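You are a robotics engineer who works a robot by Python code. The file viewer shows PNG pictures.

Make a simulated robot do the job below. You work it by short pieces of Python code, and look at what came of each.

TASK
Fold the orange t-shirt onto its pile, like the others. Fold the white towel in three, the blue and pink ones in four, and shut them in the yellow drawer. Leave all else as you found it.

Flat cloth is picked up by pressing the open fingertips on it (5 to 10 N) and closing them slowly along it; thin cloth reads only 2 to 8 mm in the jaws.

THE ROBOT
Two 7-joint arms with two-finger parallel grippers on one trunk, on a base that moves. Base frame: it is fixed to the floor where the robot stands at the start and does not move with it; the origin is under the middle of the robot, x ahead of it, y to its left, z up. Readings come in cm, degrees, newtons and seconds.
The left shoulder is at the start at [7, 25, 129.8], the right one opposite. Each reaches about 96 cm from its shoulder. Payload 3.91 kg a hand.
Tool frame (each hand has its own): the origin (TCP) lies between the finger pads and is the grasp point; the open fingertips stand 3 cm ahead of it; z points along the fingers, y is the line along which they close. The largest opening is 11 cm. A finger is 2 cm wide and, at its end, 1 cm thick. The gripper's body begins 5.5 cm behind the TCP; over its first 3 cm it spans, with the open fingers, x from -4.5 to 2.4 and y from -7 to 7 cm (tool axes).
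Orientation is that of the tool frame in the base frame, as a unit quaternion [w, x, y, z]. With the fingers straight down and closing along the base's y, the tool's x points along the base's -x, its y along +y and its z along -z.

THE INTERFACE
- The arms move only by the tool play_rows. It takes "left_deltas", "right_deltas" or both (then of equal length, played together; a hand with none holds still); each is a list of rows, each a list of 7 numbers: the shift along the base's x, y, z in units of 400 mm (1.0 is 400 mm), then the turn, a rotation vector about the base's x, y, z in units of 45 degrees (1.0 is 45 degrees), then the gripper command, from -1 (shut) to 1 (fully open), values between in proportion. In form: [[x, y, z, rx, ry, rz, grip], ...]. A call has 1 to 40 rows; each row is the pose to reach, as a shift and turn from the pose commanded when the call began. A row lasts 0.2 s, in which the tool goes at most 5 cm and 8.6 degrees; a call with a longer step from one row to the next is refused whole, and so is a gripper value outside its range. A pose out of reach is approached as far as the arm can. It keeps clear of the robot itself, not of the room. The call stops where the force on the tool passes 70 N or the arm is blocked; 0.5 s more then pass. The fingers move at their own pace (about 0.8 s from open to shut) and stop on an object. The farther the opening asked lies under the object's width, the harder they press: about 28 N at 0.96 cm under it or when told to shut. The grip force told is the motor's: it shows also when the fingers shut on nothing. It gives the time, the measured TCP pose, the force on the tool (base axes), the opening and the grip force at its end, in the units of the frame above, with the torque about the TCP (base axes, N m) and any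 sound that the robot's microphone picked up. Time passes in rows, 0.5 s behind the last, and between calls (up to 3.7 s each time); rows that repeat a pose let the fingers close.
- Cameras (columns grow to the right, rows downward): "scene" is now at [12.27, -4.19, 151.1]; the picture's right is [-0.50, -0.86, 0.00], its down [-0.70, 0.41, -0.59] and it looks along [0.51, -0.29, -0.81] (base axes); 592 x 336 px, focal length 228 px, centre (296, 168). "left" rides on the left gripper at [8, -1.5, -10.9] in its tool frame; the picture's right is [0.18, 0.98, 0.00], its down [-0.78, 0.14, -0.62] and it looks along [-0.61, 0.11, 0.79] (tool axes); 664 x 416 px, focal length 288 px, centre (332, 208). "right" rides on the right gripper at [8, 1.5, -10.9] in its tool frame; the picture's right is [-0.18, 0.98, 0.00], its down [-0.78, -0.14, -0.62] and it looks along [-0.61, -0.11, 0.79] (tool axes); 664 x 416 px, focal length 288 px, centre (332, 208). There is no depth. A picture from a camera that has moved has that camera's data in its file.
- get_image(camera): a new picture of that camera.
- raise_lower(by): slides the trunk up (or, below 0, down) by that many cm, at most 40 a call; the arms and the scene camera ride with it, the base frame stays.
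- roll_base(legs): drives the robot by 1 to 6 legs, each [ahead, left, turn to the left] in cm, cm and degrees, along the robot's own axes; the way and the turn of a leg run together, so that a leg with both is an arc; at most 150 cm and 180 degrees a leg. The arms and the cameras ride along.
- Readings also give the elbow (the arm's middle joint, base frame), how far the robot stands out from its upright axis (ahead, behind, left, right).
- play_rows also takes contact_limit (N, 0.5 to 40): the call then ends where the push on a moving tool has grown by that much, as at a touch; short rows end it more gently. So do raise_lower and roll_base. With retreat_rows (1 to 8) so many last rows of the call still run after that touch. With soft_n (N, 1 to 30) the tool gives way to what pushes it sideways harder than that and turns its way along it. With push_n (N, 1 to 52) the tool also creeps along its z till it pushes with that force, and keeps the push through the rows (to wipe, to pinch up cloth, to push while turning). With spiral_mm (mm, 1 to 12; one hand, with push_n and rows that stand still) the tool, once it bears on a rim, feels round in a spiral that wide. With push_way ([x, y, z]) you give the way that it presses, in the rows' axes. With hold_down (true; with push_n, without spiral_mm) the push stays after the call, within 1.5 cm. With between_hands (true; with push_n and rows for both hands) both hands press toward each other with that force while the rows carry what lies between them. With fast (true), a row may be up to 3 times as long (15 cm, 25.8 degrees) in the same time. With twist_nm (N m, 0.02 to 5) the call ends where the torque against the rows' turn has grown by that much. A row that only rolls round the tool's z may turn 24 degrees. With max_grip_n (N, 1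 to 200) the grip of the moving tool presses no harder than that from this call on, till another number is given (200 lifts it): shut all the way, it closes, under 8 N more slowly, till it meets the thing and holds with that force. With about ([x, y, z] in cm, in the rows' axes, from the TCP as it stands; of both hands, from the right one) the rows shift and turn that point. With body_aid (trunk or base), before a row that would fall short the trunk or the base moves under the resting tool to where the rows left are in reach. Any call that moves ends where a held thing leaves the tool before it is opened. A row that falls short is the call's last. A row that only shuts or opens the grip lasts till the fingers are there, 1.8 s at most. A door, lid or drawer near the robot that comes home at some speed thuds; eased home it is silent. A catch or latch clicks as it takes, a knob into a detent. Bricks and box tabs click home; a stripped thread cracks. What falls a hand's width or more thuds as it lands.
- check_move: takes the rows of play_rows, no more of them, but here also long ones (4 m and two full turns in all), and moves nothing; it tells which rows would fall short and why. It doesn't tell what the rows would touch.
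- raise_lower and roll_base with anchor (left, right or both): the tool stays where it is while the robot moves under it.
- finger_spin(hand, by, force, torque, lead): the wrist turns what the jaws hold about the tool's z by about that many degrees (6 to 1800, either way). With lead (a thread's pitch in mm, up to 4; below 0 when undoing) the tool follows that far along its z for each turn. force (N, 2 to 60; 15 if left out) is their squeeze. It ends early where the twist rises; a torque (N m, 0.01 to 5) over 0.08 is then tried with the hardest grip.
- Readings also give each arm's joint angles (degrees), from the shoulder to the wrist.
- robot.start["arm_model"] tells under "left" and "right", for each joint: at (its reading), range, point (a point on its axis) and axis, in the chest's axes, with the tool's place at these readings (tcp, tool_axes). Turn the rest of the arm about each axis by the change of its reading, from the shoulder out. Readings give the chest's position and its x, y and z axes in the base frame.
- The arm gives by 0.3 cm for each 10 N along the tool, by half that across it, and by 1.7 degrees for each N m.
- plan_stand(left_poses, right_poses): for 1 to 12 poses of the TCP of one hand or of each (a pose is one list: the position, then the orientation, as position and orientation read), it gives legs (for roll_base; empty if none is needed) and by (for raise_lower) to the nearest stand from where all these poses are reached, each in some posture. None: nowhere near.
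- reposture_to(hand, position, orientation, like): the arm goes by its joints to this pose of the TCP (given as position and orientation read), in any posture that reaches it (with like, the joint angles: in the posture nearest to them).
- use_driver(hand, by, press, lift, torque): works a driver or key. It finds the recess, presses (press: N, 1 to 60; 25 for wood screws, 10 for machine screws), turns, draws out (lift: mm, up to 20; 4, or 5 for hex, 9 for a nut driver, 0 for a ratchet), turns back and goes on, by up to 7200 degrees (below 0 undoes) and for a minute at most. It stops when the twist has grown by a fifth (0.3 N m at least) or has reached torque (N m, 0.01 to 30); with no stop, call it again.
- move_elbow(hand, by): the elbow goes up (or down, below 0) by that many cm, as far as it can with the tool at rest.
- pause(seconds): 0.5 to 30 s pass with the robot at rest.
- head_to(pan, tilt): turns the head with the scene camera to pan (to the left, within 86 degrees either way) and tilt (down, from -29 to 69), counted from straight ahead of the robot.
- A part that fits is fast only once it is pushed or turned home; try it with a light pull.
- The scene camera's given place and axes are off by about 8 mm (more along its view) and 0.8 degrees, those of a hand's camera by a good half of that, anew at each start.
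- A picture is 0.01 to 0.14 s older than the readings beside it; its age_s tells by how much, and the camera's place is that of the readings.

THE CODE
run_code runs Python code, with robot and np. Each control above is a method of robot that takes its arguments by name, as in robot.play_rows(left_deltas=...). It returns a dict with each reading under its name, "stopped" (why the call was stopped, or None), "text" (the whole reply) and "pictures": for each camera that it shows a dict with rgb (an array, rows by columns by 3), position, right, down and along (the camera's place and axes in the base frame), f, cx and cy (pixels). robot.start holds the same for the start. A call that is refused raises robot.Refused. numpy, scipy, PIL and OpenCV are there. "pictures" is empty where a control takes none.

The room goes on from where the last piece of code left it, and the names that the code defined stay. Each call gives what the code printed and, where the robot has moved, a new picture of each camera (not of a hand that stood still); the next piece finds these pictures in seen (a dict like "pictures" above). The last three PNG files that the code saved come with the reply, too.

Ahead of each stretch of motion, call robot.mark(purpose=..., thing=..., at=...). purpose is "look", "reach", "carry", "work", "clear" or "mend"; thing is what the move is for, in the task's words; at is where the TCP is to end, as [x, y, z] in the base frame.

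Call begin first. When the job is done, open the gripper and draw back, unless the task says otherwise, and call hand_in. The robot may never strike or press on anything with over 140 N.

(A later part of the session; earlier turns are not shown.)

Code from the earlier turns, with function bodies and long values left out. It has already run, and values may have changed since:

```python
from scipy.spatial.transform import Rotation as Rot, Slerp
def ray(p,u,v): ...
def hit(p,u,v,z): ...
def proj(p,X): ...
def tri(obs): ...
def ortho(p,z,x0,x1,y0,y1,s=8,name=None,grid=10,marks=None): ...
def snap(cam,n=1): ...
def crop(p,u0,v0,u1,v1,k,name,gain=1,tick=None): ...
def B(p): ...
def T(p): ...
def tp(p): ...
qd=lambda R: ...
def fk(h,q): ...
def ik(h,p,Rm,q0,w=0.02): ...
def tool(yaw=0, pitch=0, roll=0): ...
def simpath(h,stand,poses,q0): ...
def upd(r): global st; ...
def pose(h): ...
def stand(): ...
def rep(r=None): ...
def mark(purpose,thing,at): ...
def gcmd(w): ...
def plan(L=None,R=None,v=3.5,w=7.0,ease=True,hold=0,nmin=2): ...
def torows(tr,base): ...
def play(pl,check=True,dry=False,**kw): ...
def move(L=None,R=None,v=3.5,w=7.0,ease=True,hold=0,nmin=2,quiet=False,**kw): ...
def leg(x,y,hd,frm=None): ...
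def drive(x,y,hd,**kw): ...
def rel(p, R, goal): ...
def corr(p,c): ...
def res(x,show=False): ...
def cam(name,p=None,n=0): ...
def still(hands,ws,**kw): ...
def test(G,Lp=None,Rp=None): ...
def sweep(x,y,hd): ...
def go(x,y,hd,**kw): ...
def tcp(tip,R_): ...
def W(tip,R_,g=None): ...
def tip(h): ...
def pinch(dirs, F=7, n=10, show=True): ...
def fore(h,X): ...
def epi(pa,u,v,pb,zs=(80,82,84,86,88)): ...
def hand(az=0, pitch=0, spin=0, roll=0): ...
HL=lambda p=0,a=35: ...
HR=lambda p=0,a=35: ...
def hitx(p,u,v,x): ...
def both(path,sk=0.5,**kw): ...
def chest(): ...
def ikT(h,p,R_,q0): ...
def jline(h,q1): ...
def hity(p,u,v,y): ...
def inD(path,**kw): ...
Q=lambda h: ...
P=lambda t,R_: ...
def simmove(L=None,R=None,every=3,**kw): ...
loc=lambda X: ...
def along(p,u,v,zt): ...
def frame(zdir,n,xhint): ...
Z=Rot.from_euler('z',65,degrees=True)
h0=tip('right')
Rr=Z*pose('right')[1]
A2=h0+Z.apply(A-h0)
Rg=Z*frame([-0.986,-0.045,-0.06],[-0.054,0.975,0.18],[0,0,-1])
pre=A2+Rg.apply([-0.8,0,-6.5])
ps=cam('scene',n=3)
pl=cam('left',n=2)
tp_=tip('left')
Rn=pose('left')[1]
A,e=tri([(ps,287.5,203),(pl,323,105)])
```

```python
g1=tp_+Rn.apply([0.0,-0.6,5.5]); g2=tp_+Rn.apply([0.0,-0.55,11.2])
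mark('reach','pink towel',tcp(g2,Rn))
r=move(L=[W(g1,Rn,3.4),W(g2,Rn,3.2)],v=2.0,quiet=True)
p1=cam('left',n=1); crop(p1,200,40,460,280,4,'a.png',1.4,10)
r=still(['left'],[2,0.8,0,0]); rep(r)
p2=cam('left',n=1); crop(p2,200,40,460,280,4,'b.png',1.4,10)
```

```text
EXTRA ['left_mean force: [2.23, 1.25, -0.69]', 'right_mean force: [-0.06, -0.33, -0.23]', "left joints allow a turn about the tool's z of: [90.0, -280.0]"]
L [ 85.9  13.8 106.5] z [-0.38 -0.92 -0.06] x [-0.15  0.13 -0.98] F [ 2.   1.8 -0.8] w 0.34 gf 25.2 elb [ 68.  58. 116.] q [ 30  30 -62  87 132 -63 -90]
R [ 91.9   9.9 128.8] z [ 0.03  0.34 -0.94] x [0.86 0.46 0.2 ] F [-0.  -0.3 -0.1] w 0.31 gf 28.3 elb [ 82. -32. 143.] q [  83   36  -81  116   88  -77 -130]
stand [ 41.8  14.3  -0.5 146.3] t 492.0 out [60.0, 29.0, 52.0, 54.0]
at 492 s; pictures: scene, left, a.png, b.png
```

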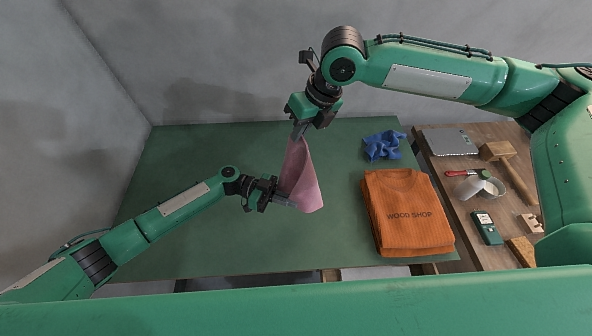

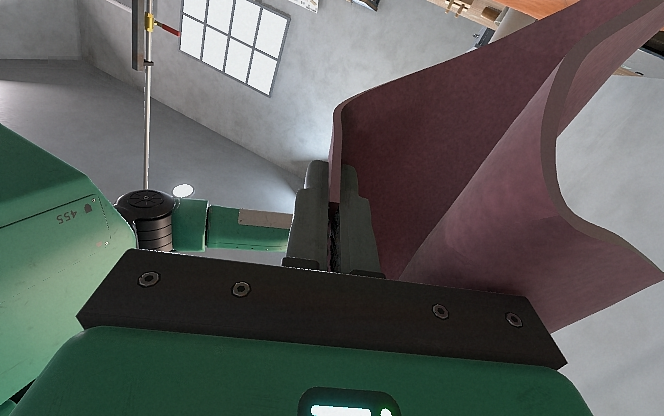

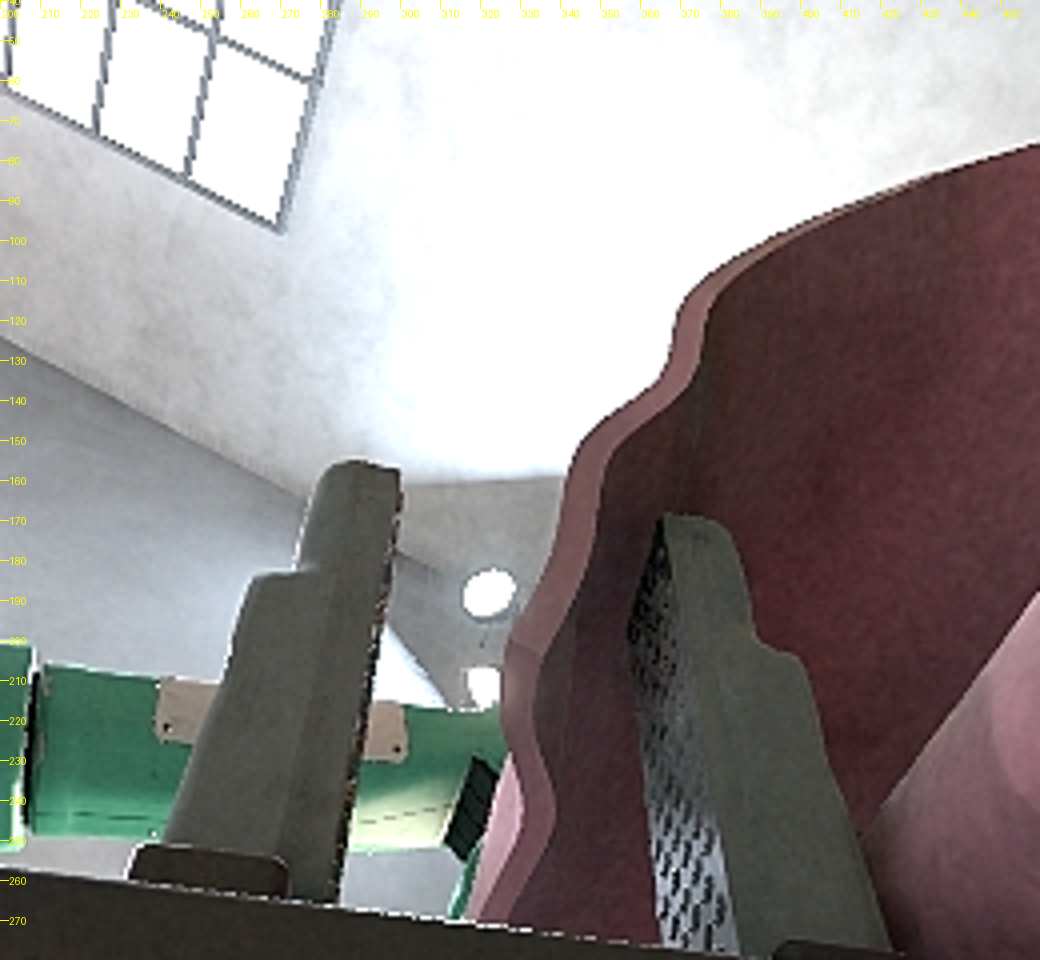

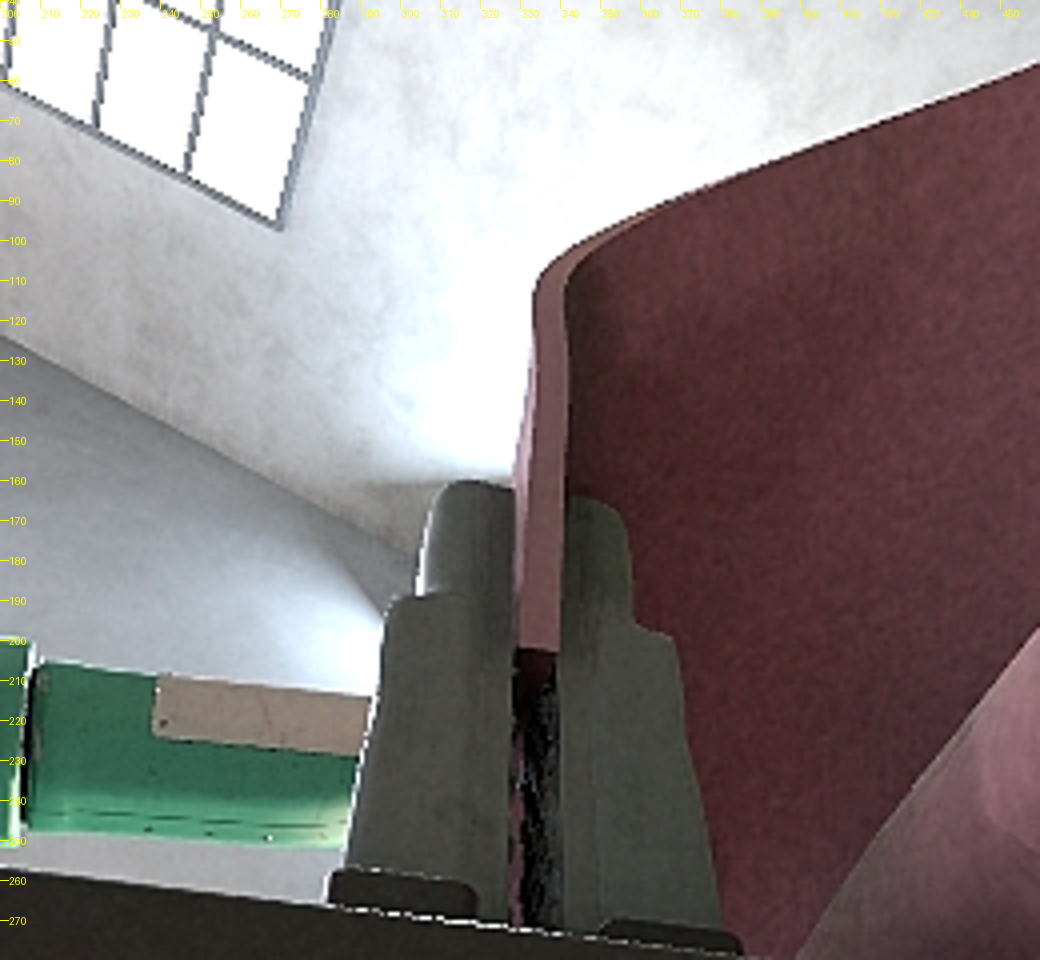

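```python
mark('work','pink towel',[84,33.5,114])
r=move(L=[W([85,22,109],hand(-102,55,0)),W([84,32.7,111],tool(-90,0,-18))],R=[W([88,11,119],hand(85,19,62)),W([84,11.8,111],tool(90,0,18))],w=6.5,hold=4)
ps=cam('scene',n=3)
u,v=proj(ps,np.array([84,22,102])).astype(int); crop(ps,u-70,v-60,u+70,v+50,7,'a.png',1.3,10)
```

```text
EXTRA ['left_mean force: [-0.4, 0.04, 0.11]', 'right_mean force: [0.21, -0.16, -0.01]', "left joints allow a turn about the tool's z of: [150.0, -200.0]", "right joints allow a turn about the tool's z of: [200.0, -180.0]"]
L [ 84.   33.8 113.8] z [-0.   -0.31 -0.95] x [ 0.    0.95 -0.31] F [-0.5  0.   0.1] w 0.31 gf 25.3 elb [ 68.  73. 134.] q [ 55  60 -76 128  74 -71 -25]
R [ 84.   11.  113.9] z [ 0.    0.31 -0.95] x [ 0.   -0.95 -0.31] F [ 0.2 -0.1 -0.1] w 0.31 gf 28.0 elb [ 79. -32. 131.] q [ 62  35 -85 123  66 -75  -4]
stand [ 41.8  14.3  -0.5 146.5] t 497.3 out [48.0, 29.0, 66.0, 53.0]
at 498 s; pictures: scene, right, left, a.png
```

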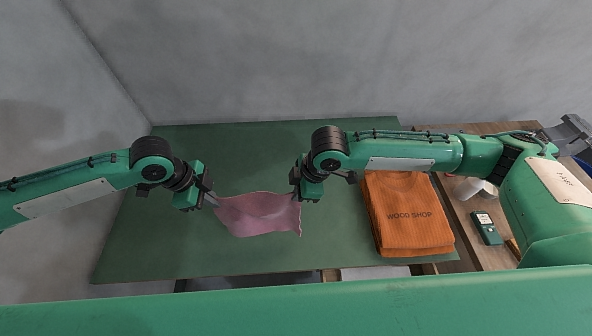

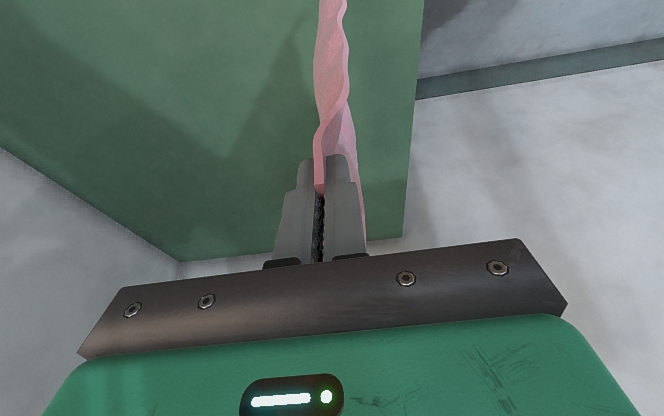

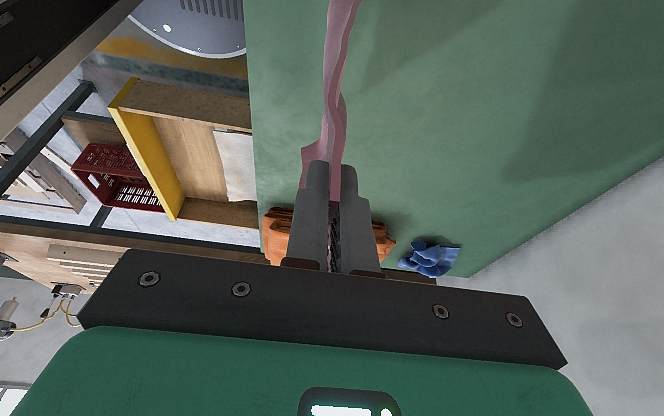

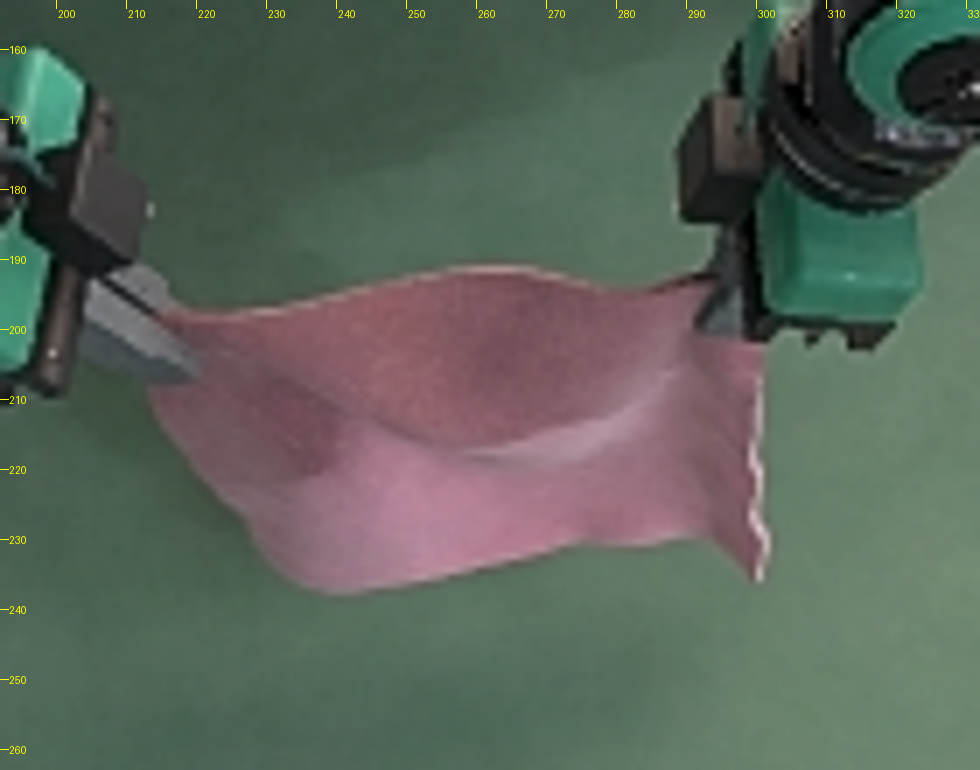

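```python
r=move(L=[W([84,33.2,111],tool(-90,0,-18))],R=[W([84,11.1,111],tool(90,0,18))],v=1,nmin=3,hold=3)
ps=cam('scene',n=4);pl=cam('left',n=1);pr=cam('right',n=1)
u,v=proj(ps,np.array([84,22,102])).astype(int); crop(ps,u-70,v-60,u+70,v+50,7,'a.png',1.3,10)
print(ps['position'])
```

```text
EXTRA ['left_mean force: [-0.51, -0.24, -0.09]', 'right_mean force: [0.22, -0.26, -0.26]', "left joints allow a turn about the tool's z of: [150.0, -200.0]", "right joints allow a turn about the tool's z of: [200.0, -180.0]"]
L [ 84.   34.1 113.8] z [ 0.   -0.31 -0.95] x [ 0.    0.95 -0.31] F [-0.8 -0.2  0. ] w 0.31 gf 24.7 elb [ 67.  73. 134.] q [ 55  60 -76 128  74 -71 -25]
R [ 84.   10.1 113.8] z [-0.    0.3  -0.95] x [ 0.   -0.95 -0.3 ] F [ 0.3 -0.1 -0.4] w 0.31 gf 27.9 elb [ 79. -32. 131.] q [ 62  36 -85 123  67 -75  -5]
stand [ 41.8  14.3  -0.5 146.5] t 500.4 out [48.0, 29.0, 66.0, 54.0]
[ 55.8336076   13.62336658 166.98395648]
at 501 s; pictures: scene, right, left, a.png
```

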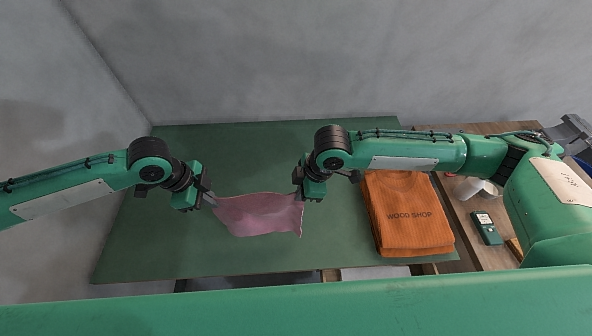

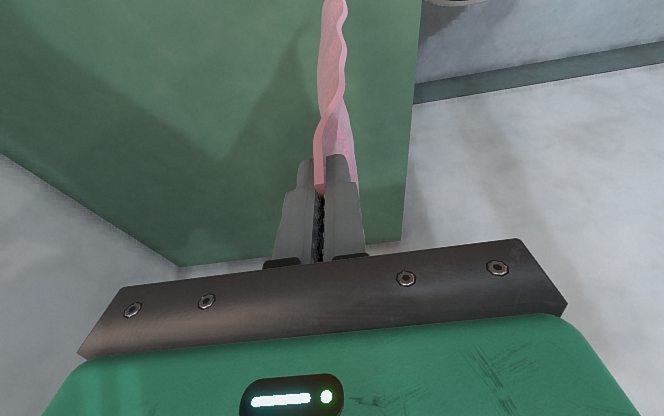

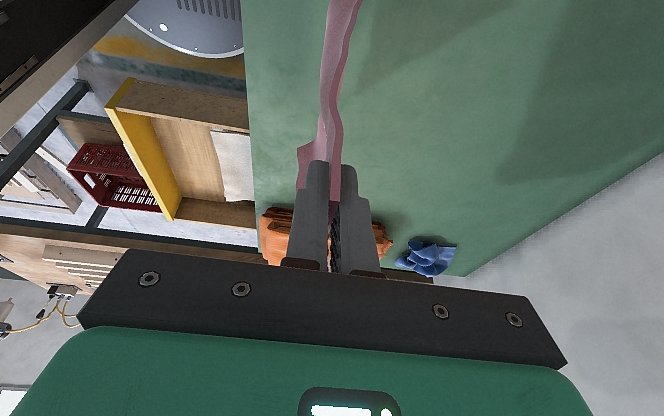

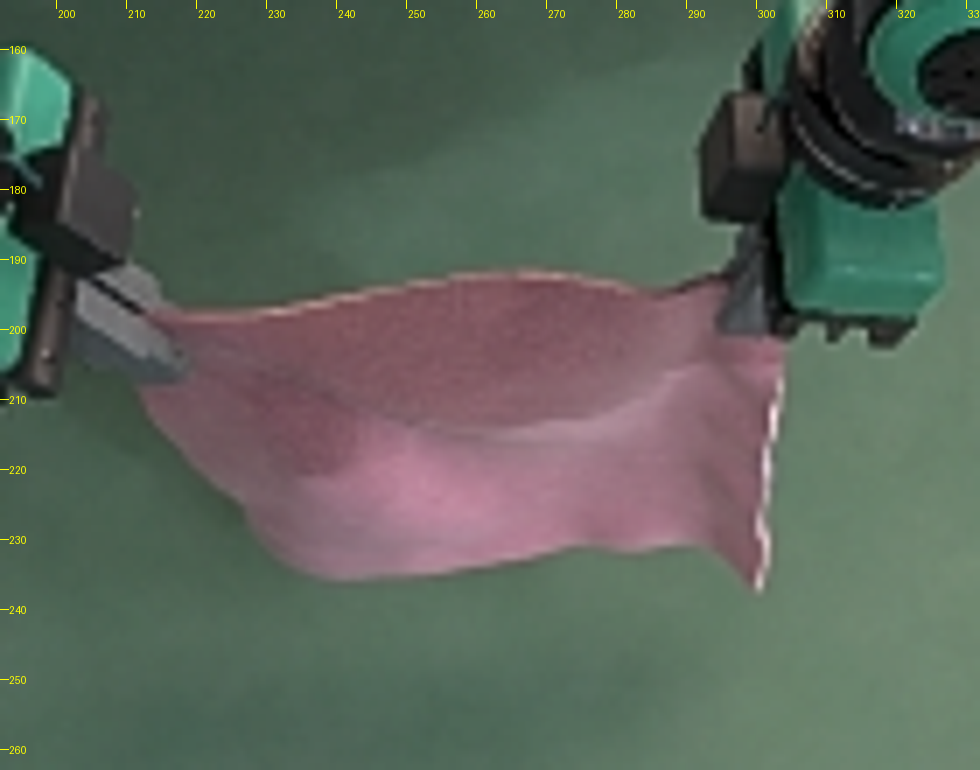

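```python
crop(pl,270,100,370,210,8,'a.png',1.6,5)
X,e=tri([(ps,300.5,237.5),(pl,297.5,148)]);print(X.round(1),e)
print(tip('left'),tip('right'))
```

```text
[80.8 10.3 86.1] [array([ 0. , -0.2]), array([-0.3, -0.2])]
[ 84.03780402  33.15446222 110.96730368] [ 84.01412144  11.05020646 110.97221222]
at 501 s; pictures: a.png
```

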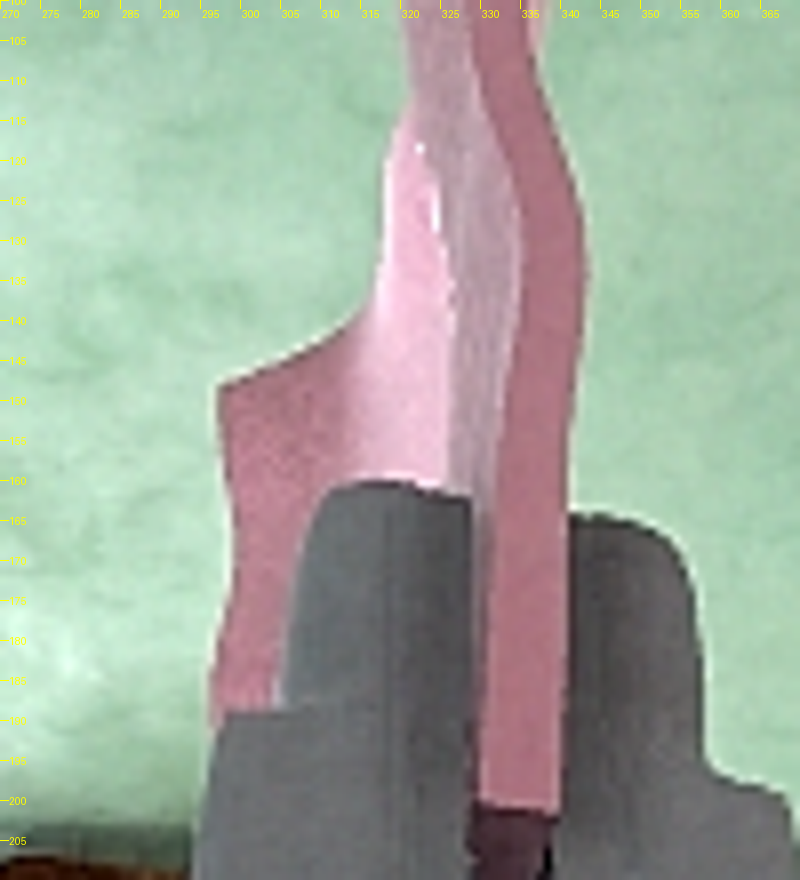

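```python
YL,YR=33.6,10.5
def two(path,a=18,dl=0.0,**kw):
    return move(L=[W([e[0]+dl,YL,e[1]],tool(-90,e[2],-a),*e[3:]) for e in path],R=[W([e[0],YR,e[1]],tool(90,e[2],a),*e[3:]) for e in path],**kw)
mark('work','pink towel',[98,22,95.5])
r=two([(84.5,107,0),(86,104.4,0),(89,102.4,0),(93.5,97.7,0),(98,92.6,3)],v=2.3,hold=2)
ps=cam('scene',n=3);pl=cam('left',n=1);pr=cam('right',n=1)
ortho(ps,80.3,72,105,2,42,24,'a.png',grid=2)
```

```text
EXTRA ['left_mean force: [-0.58, -0.32, -0.11]', 'right_mean force: [0.37, -0.27, 0.19]', "left joints allow a turn about the tool's z of: [130.0, -270.0]", "right joints allow a turn about the tool's z of: [240.0, -150.0]"]
L [97.7 34.6 95.4] z [ 0.04 -0.31 -0.95] x [ 0.01  0.95 -0.31] F [-0.7 -0.3 -0.2] w 0.31 gf 24.8 elb [ 72.  65. 126.] q [ 48  44 -80  90  71 -56 -47]
R [97.8  9.6 95.4] z [ 0.06  0.31 -0.95] x [ 0.01 -0.95 -0.31] F [ 0.2 -0.2  0.2] w 0.31 gf 28.4 elb [ 79. -27. 125.] q [ 55  27 -89  86  65 -56 -30]
stand [ 41.8  14.3  -0.5 146.4] t 504.1 out [61.0, 29.0, 59.0, 48.0]
at 504 s; pictures: scene, right, left, a.png
```

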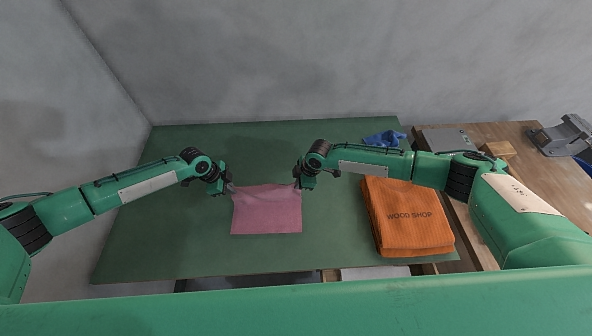

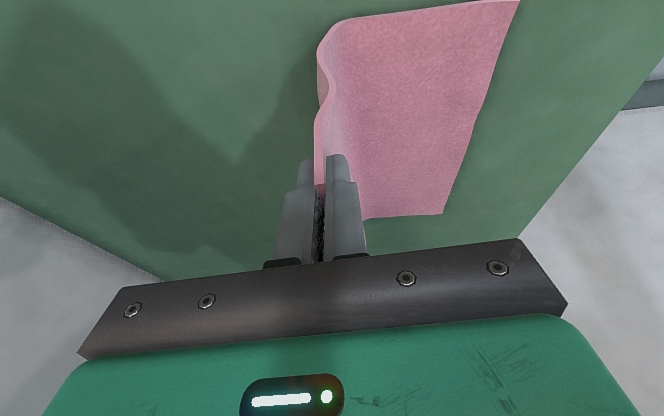

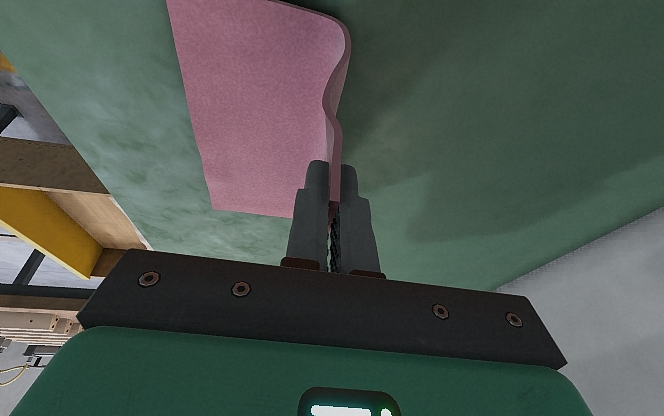

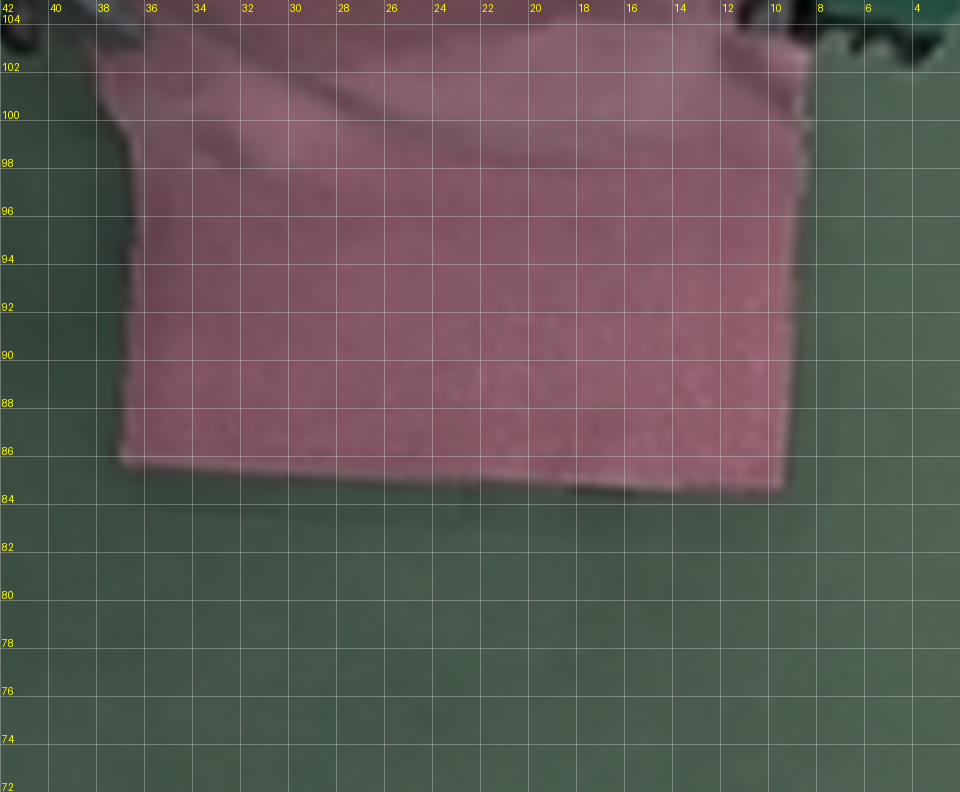

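```python
print('R corner',hit(pl,212,209,80.3).round(1),hit(pr,519,0,80.3).round(1),'L corner',hit(pr,443,213,80.3).round(1))
def inplane(p,h,u,v):
    R_=pose(h)[1]; t=tip(h); d=ray(p,u,v); o=np.array(p['position']); n=R_.apply([0,1,0]); X=o+d*(((t-o)@n)/(d@n)); return R_.inv().apply(X-t).round(2)
def atx(p,h,u,v,xt):
    R_=pose(h)[1]; t=tip(h); d=ray(p,u,v); o=np.array(p['position']); n=R_.apply([1,0,0]); X=o+d*((xt+(t-o)@n)/(d@n)); return R_.inv().apply(X-t).round(2)
for xt in (0.8,1.0,1.3,1.6): print(atx(pl,'left',334.5,201,xt),atx(pr,'right',319.5,193,xt))
crop(pr,270,0,400,230,4.5,'a.png',1.2,10);crop(pl,270,0,400,230,4.5,'b.png',1.6,10)
```

```text
R corner [84.8  9.4 80.3] [84.5  9.4 80.3] L corner [85.8 36.5 80.3]
[ 0.8   0.05 -3.09] [ 0.8  -0.07 -3.02]
[ 1.    0.01 -3.37] [ 1.   -0.01 -3.31]
[ 1.3  -0.05 -3.78] [ 1.3   0.06 -3.75]
[ 1.6  -0.11 -4.19] [ 1.6   0.14 -4.19]
at 504 s; pictures: a.png, b.png
```

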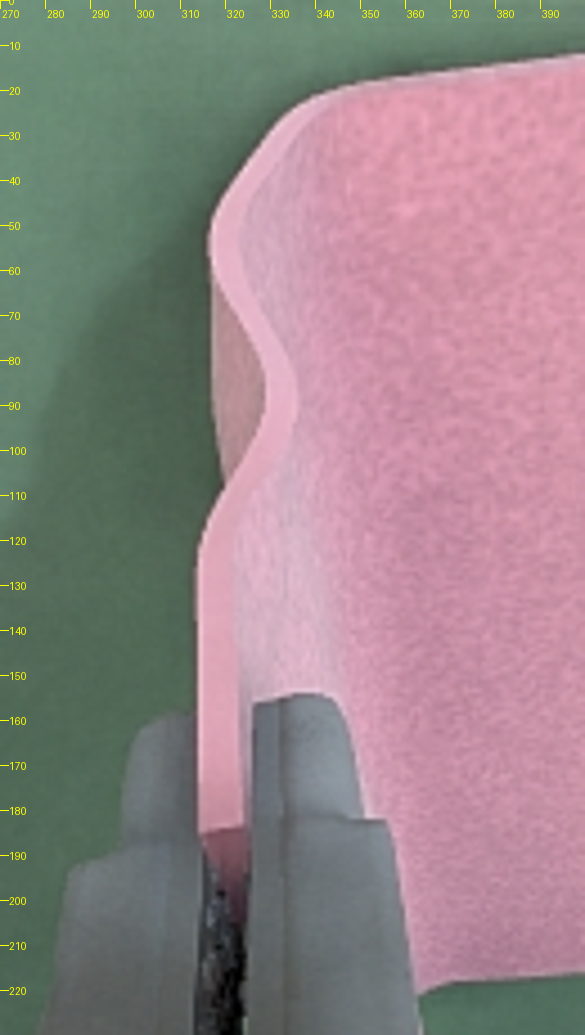

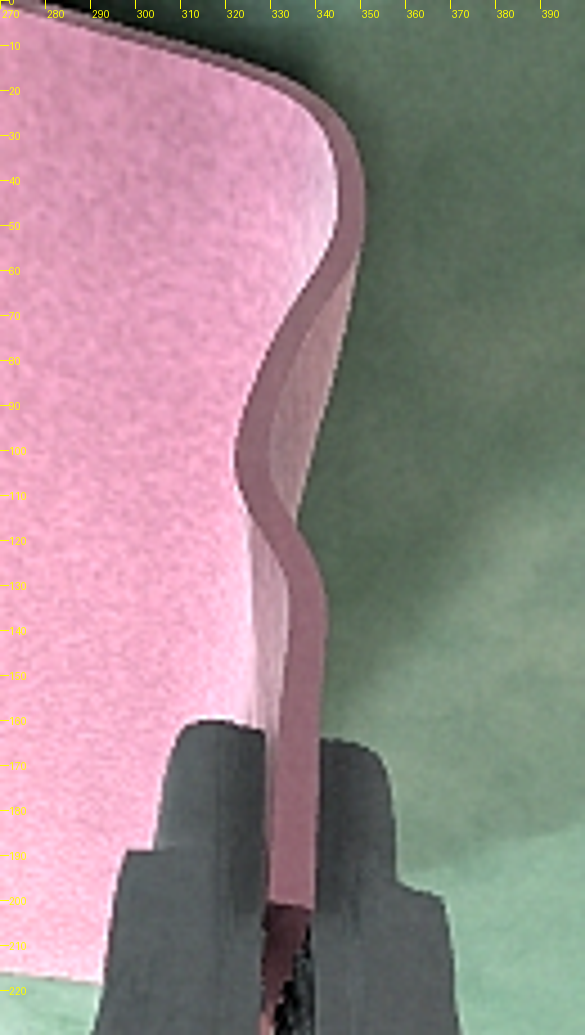

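```python
YL,YR=34.6,11.1
mark('work','pink towel',[86,23,84.5])
r=two([(94.3,90.3,15),(90.0,86,30),(87.3,82.3,40)],dl=1.3,v=2.2,hold=1)
ps=cam('scene',n=3);pl=cam('left',n=1);pr=cam('right',n=1)
ortho(ps,80.5,72,105,2,42,24,'a.png',grid=2)
```

```text
EXTRA ["left joints allow a turn about the tool's z of: [230.0, -230.0]", "right joints allow a turn about the tool's z of: [210.0, -230.0]"]
L [86.9 35.5 84.5] z [ 0.61 -0.31 -0.73] x [ 0.2   0.95 -0.24] F [-1.7 -0.8  0.4] w 0.31 gf 25.1 elb [ 55.  66. 118.] q [ 10  45 -64  96 -11 -28 -11]
R [85.5 10.1 84.5] z [ 0.61  0.3  -0.73] x [ 0.19 -0.95 -0.23] F [ 0.3 -0.6  0.2] w 0.31 gf 28.2 elb [ 65. -28. 114.] q [ 27  29 -90  93 -16 -47   7]
stand [ 41.8  14.3  -0.5 146.3] t 507.6 out [48.0, 29.0, 61.0, 49.0]
at 508 s; pictures: scene, right, left, a.png
```

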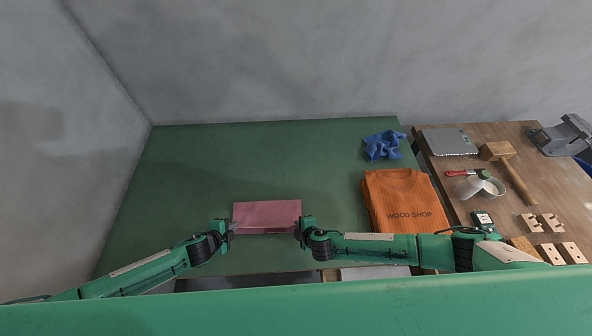

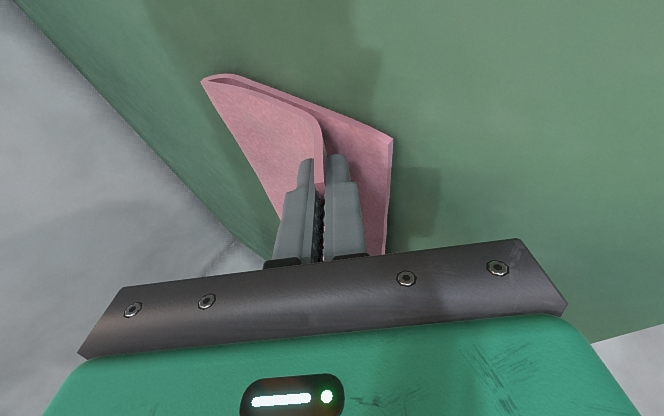

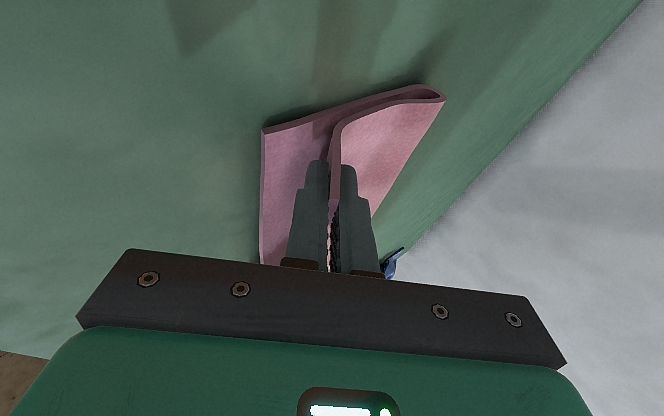

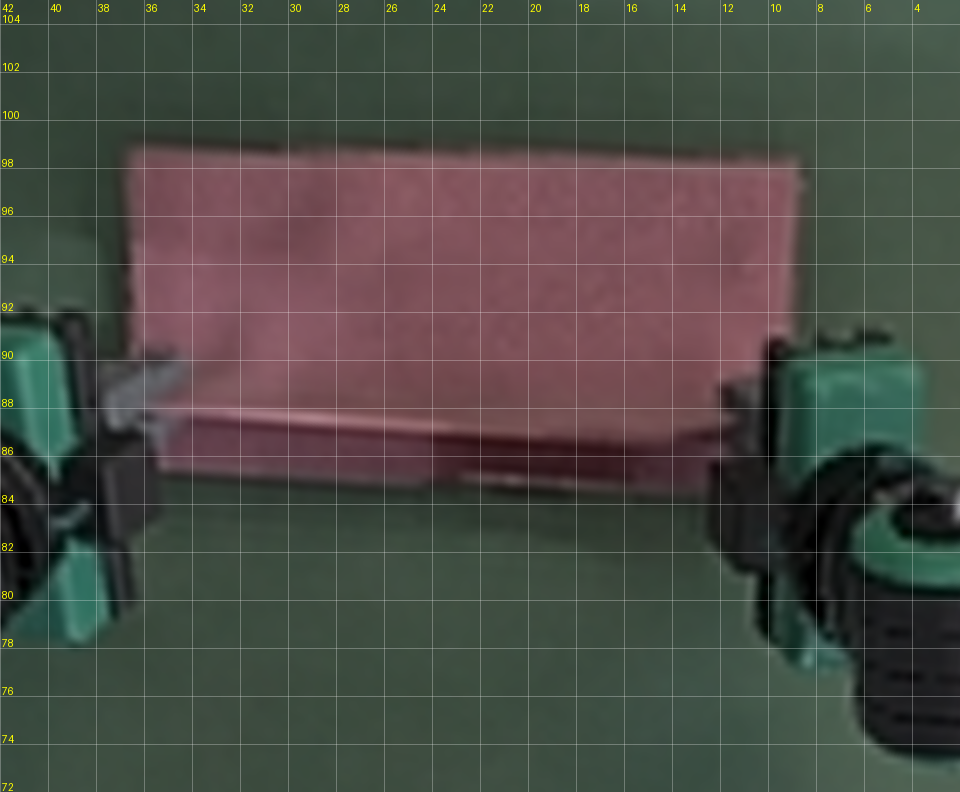

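```python
mark('clear','pink towel',[92,23,95])
RL=tool(-90,40,-18);RR=tool(90,40,18); tl=tip('left');tr=tip('right');dl_=RL.apply([0,0,1]);dr_=RR.apply([0,0,1])
r=move(L=[W(tl+[0,0,0.3],RL,2.3),W(tl-4.0*dl_+[-0.8,0,-0.6],RL,2.3),W([83,38,91],tool(-90,30,-14),3),W([80,40,98],tool(-90,20,-10),4)],
       R=[W(tr+[0,0,0.3],RR,2.3),W(tr-4.0*dr_+[-0.8,0,-0.6],RR,2.3),W([85,12,90],tool(120,22,10),4),W([92,22.8,92],tool(178,0,0),6.5)],v=2.5)
ps=cam('scene',n=3);pl=cam('left',n=1);pr=cam('right',n=2)
ortho(ps,80.8,78,105,2,42,24,'a.png',grid=2)
ortho(pr,80.8,78,105,2,42,24,'b.png',grid=2)
ortho(pl,80.8,78,105,2,42,24,'c.png',grid=2)
```

```text
EXTRA ["left joints allow a turn about the tool's z of: [190.0, -270.0]", "right joints allow a turn about the tool's z of: [300.0, -70.0]"]
L [ 79.   40.5 100.8] z [ 0.34 -0.17 -0.93] x [ 0.06  0.99 -0.16] F [-1.  -1.   0.4] w 3.91 gf 0.0 elb [ 56.  75. 130.] q [ 20  66 -68 130  26 -58 -20]
R [91.9 22.8 94.9] z [-0.01  0.   -1.  ] x [ 1.   -0.04 -0.01] F [ 0.1 -0.3  0. ] w 6.49 gf 0.2 elb [ 85. -11. 128.] q [  64    3 -106   76   67  -68  -97]
stand [ 41.8  14.3  -0.5 146.4] t 511.9 out [61.0, 29.0, 69.0, 32.0]
at 512 s; pictures: scene, right, left, a.png, b.png, c.png
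```

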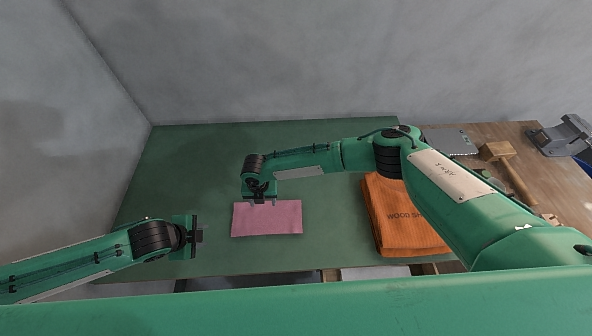

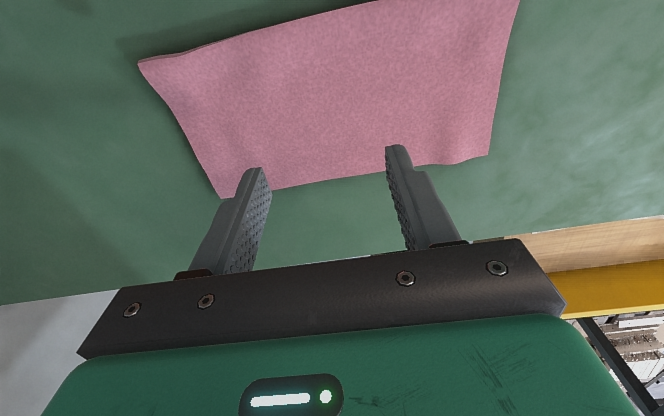

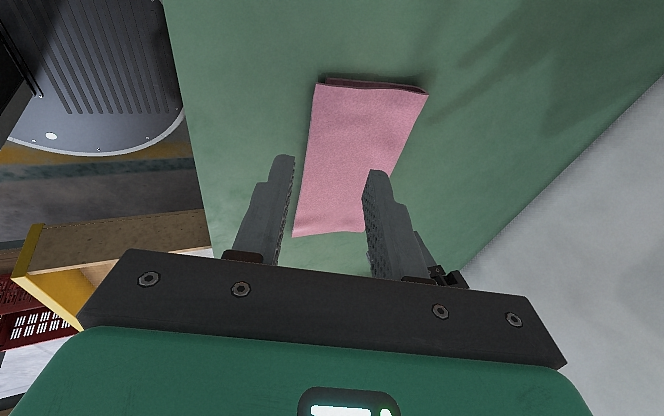

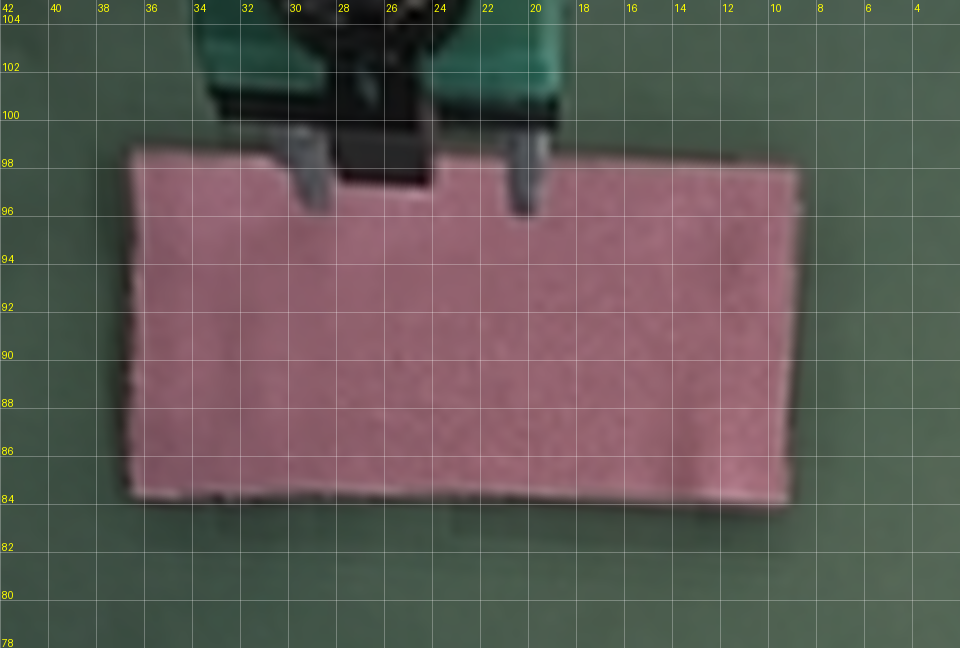

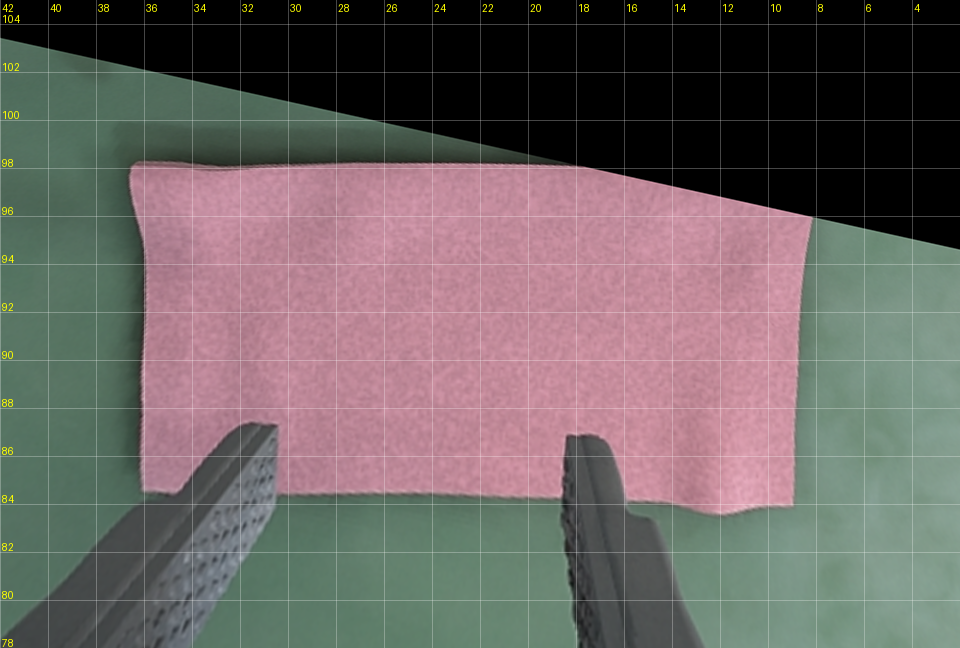

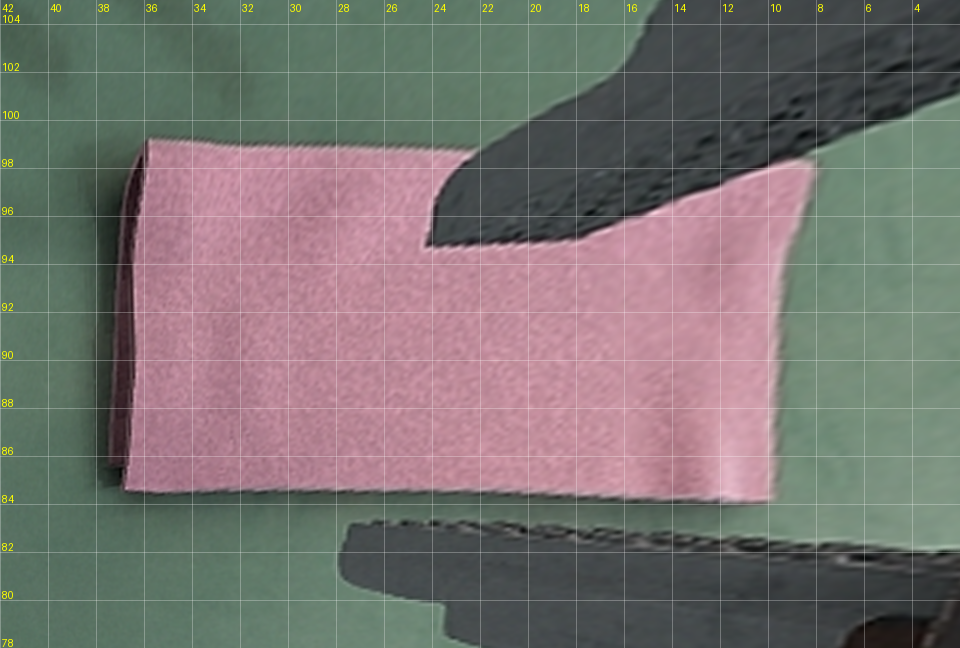

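```python
mark('reach','pink towel',[91.5,22.9,83.5])
r=move(R=[W([91.5,22.9,85],tool(179.3),7.6),W([91.5,22.9,80.7],tool(179.3),7.6)],v=3,quiet=True)
r=still(['right'],[None]*5,push_n=9); rep(r)
r=pinch({'right':None},F=9,n=12)
ps=cam('scene',n=3);pl=cam('left',n=1);pr=cam('right',n=1)
u,v=proj(ps,np.array([91.5,23,82])).astype(int); crop(ps,u-50,v-40,u+50,v+30,10,'a.png',1.3,10)
u,v=proj(pl,np.array([91.5,23,82])).astype(int); crop(pl,u-110,max(0,v-110),u+110,v+110,4.5,'b.png',1.2,10)
```

```text
EXTRA ['left_mean force: [-1.43, -0.58, 0.22]', 'right_mean force: [-0.52, -0.79, 5.36]', "right joints allow a turn about the tool's z of: [300.0, -70.0]"]
L [ 79.   40.5 100.8] z [ 0.34 -0.17 -0.93] x [ 0.06  0.99 -0.16] F [-1.1 -0.8  0.3] w 3.91 gf 0.0 elb [ 56.  75. 130.] q [ 20  66 -68 130  26 -58 -20]
R [91.6 22.9 83.5] z [-0. -0. -1.] x [ 1.   -0.01 -0.  ] F [-0.8 -1.4  7.6] w 7.45 gf 0.1 elb [ 81.  -7. 123.] q [  54   -3 -109   57   65  -59 -106]
stand [ 41.8  14.3  -0.5 146.4] t 514.5 out [60.0, 29.0, 69.0, 31.0]
EXTRA ['left_mean force: [-1.44, -0.67, 0.24]', 'right_mean force: [-0.16, -0.55, 9.32]', "right joints allow a turn about the tool's z of: [300.0, -70.0]"]
L [ 79.   40.5 100.8] z [ 0.34 -0.17 -0.93] x [ 0.06  0.99 -0.16] F [-1.4 -0.9  0.1] w 3.91 gf 0.1 elb [ 56.  75. 130.] q [ 20  66 -68 130  26 -58 -20]
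R [91.6 22.9 83.6] z [-0. -0. -1.] x [ 1.   -0.01 -0.  ] F [-0.4 -1.9  8.6] w 0.99 gf 27.9 elb [ 81.  -7. 123.] q [  54   -3 -109   57   65  -59 -106]
stand [ 41.8  14.3  -0.5 146.4] t 519.9 out [61.0, 29.0, 69.0, 31.0]
at 520 s; pictures: scene, right, a.png, b.png
```

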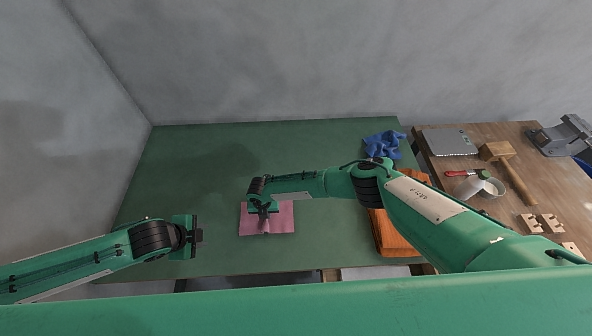

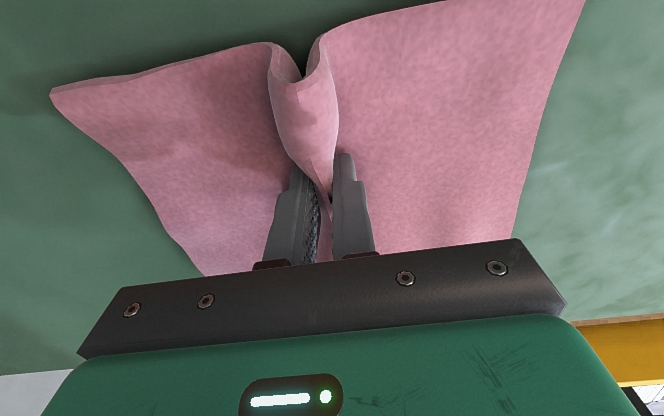

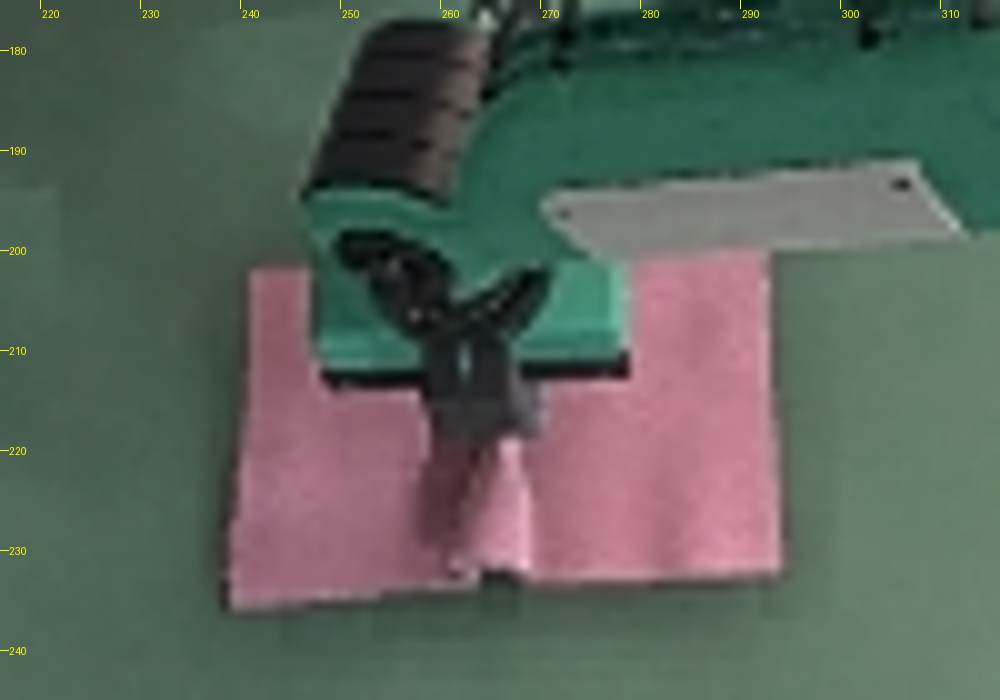

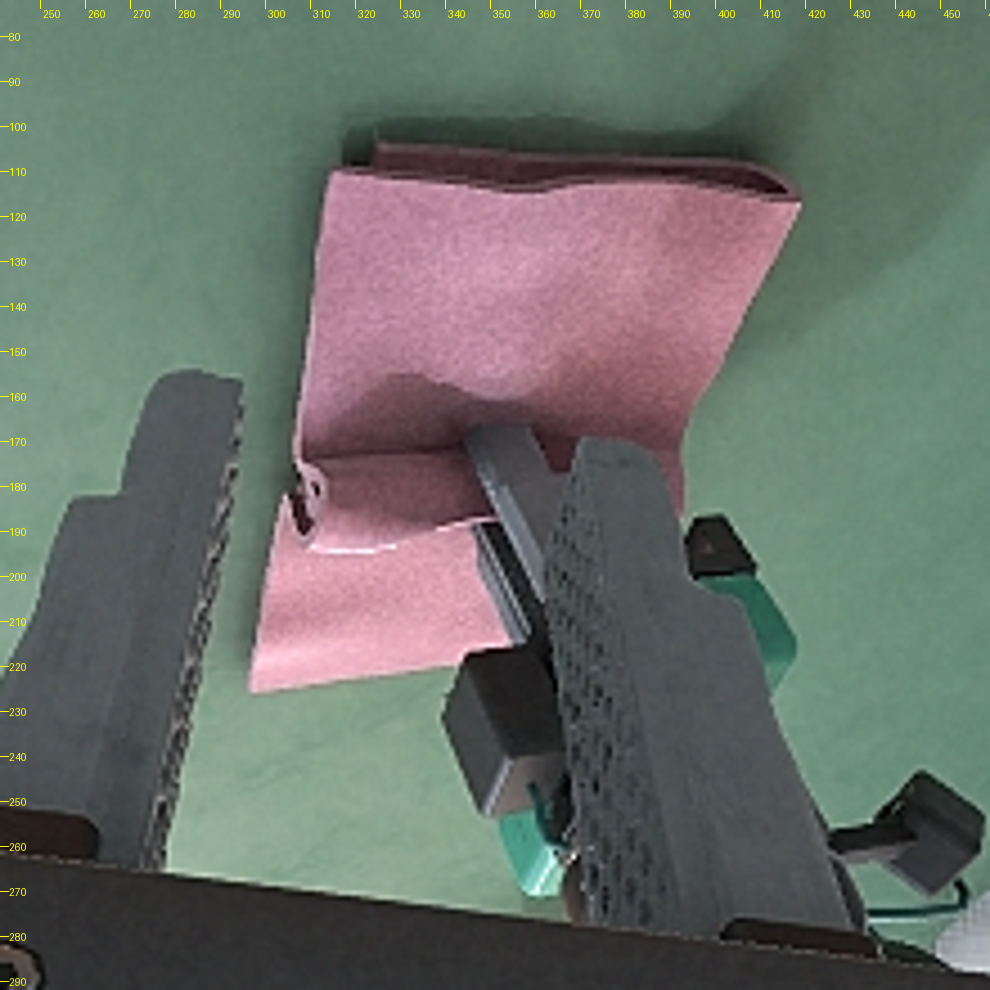

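```python
mark('carry','pink towel',[78,14,98])
r=move(R=[W([91.3,22.8,86],tool(179.5)),W([89,21.5,93.5],tool(180)),W([78,14,95],tool(180))],v=2.5,hold=2)
ps=cam('scene',n=3);pl=cam('left',n=1);pr=cam('right',n=1)
u,v=proj(ps,np.array([78,14,88])).astype(int); crop(ps,u-50,v-40,u+50,v+30,10,'a.png',1.3,10)
u,v=proj(pl,np.array([78,14,88])).astype(int); crop(pl,u-110,max(0,v-110),u+110,v+110,4.5,'b.png',1.2,10)
```

```text
EXTRA ['left_mean force: [-1.64, -0.49, 0.59]', 'right_mean force: [-0.05, -0.58, -0.27]', "right joints allow a turn about the tool's z of: [320.0, -120.0]"]
L [ 79.   40.6 100.8] z [ 0.34 -0.17 -0.93] x [ 0.06  0.99 -0.16] F [-1.6 -0.8  0.5] w 3.91 gf 0.1 elb [ 56.  75. 130.] q [ 20  66 -68 130  26 -58 -20]
R [77.9 14.  97.7] z [-0.  0. -1.] x [ 1.  0. -0.] F [ 0.3 -0.3 -0.5] w 0.95 gf 27.8 elb [ 83. -21. 128.] q [  63   17 -111  109   55  -73  -78]
stand [ 41.8  14.3  -0.5 146.3] t 523.0 out [50.0, 29.0, 69.0, 42.0]
at 523 s; pictures: scene, right, a.png, b.png
```

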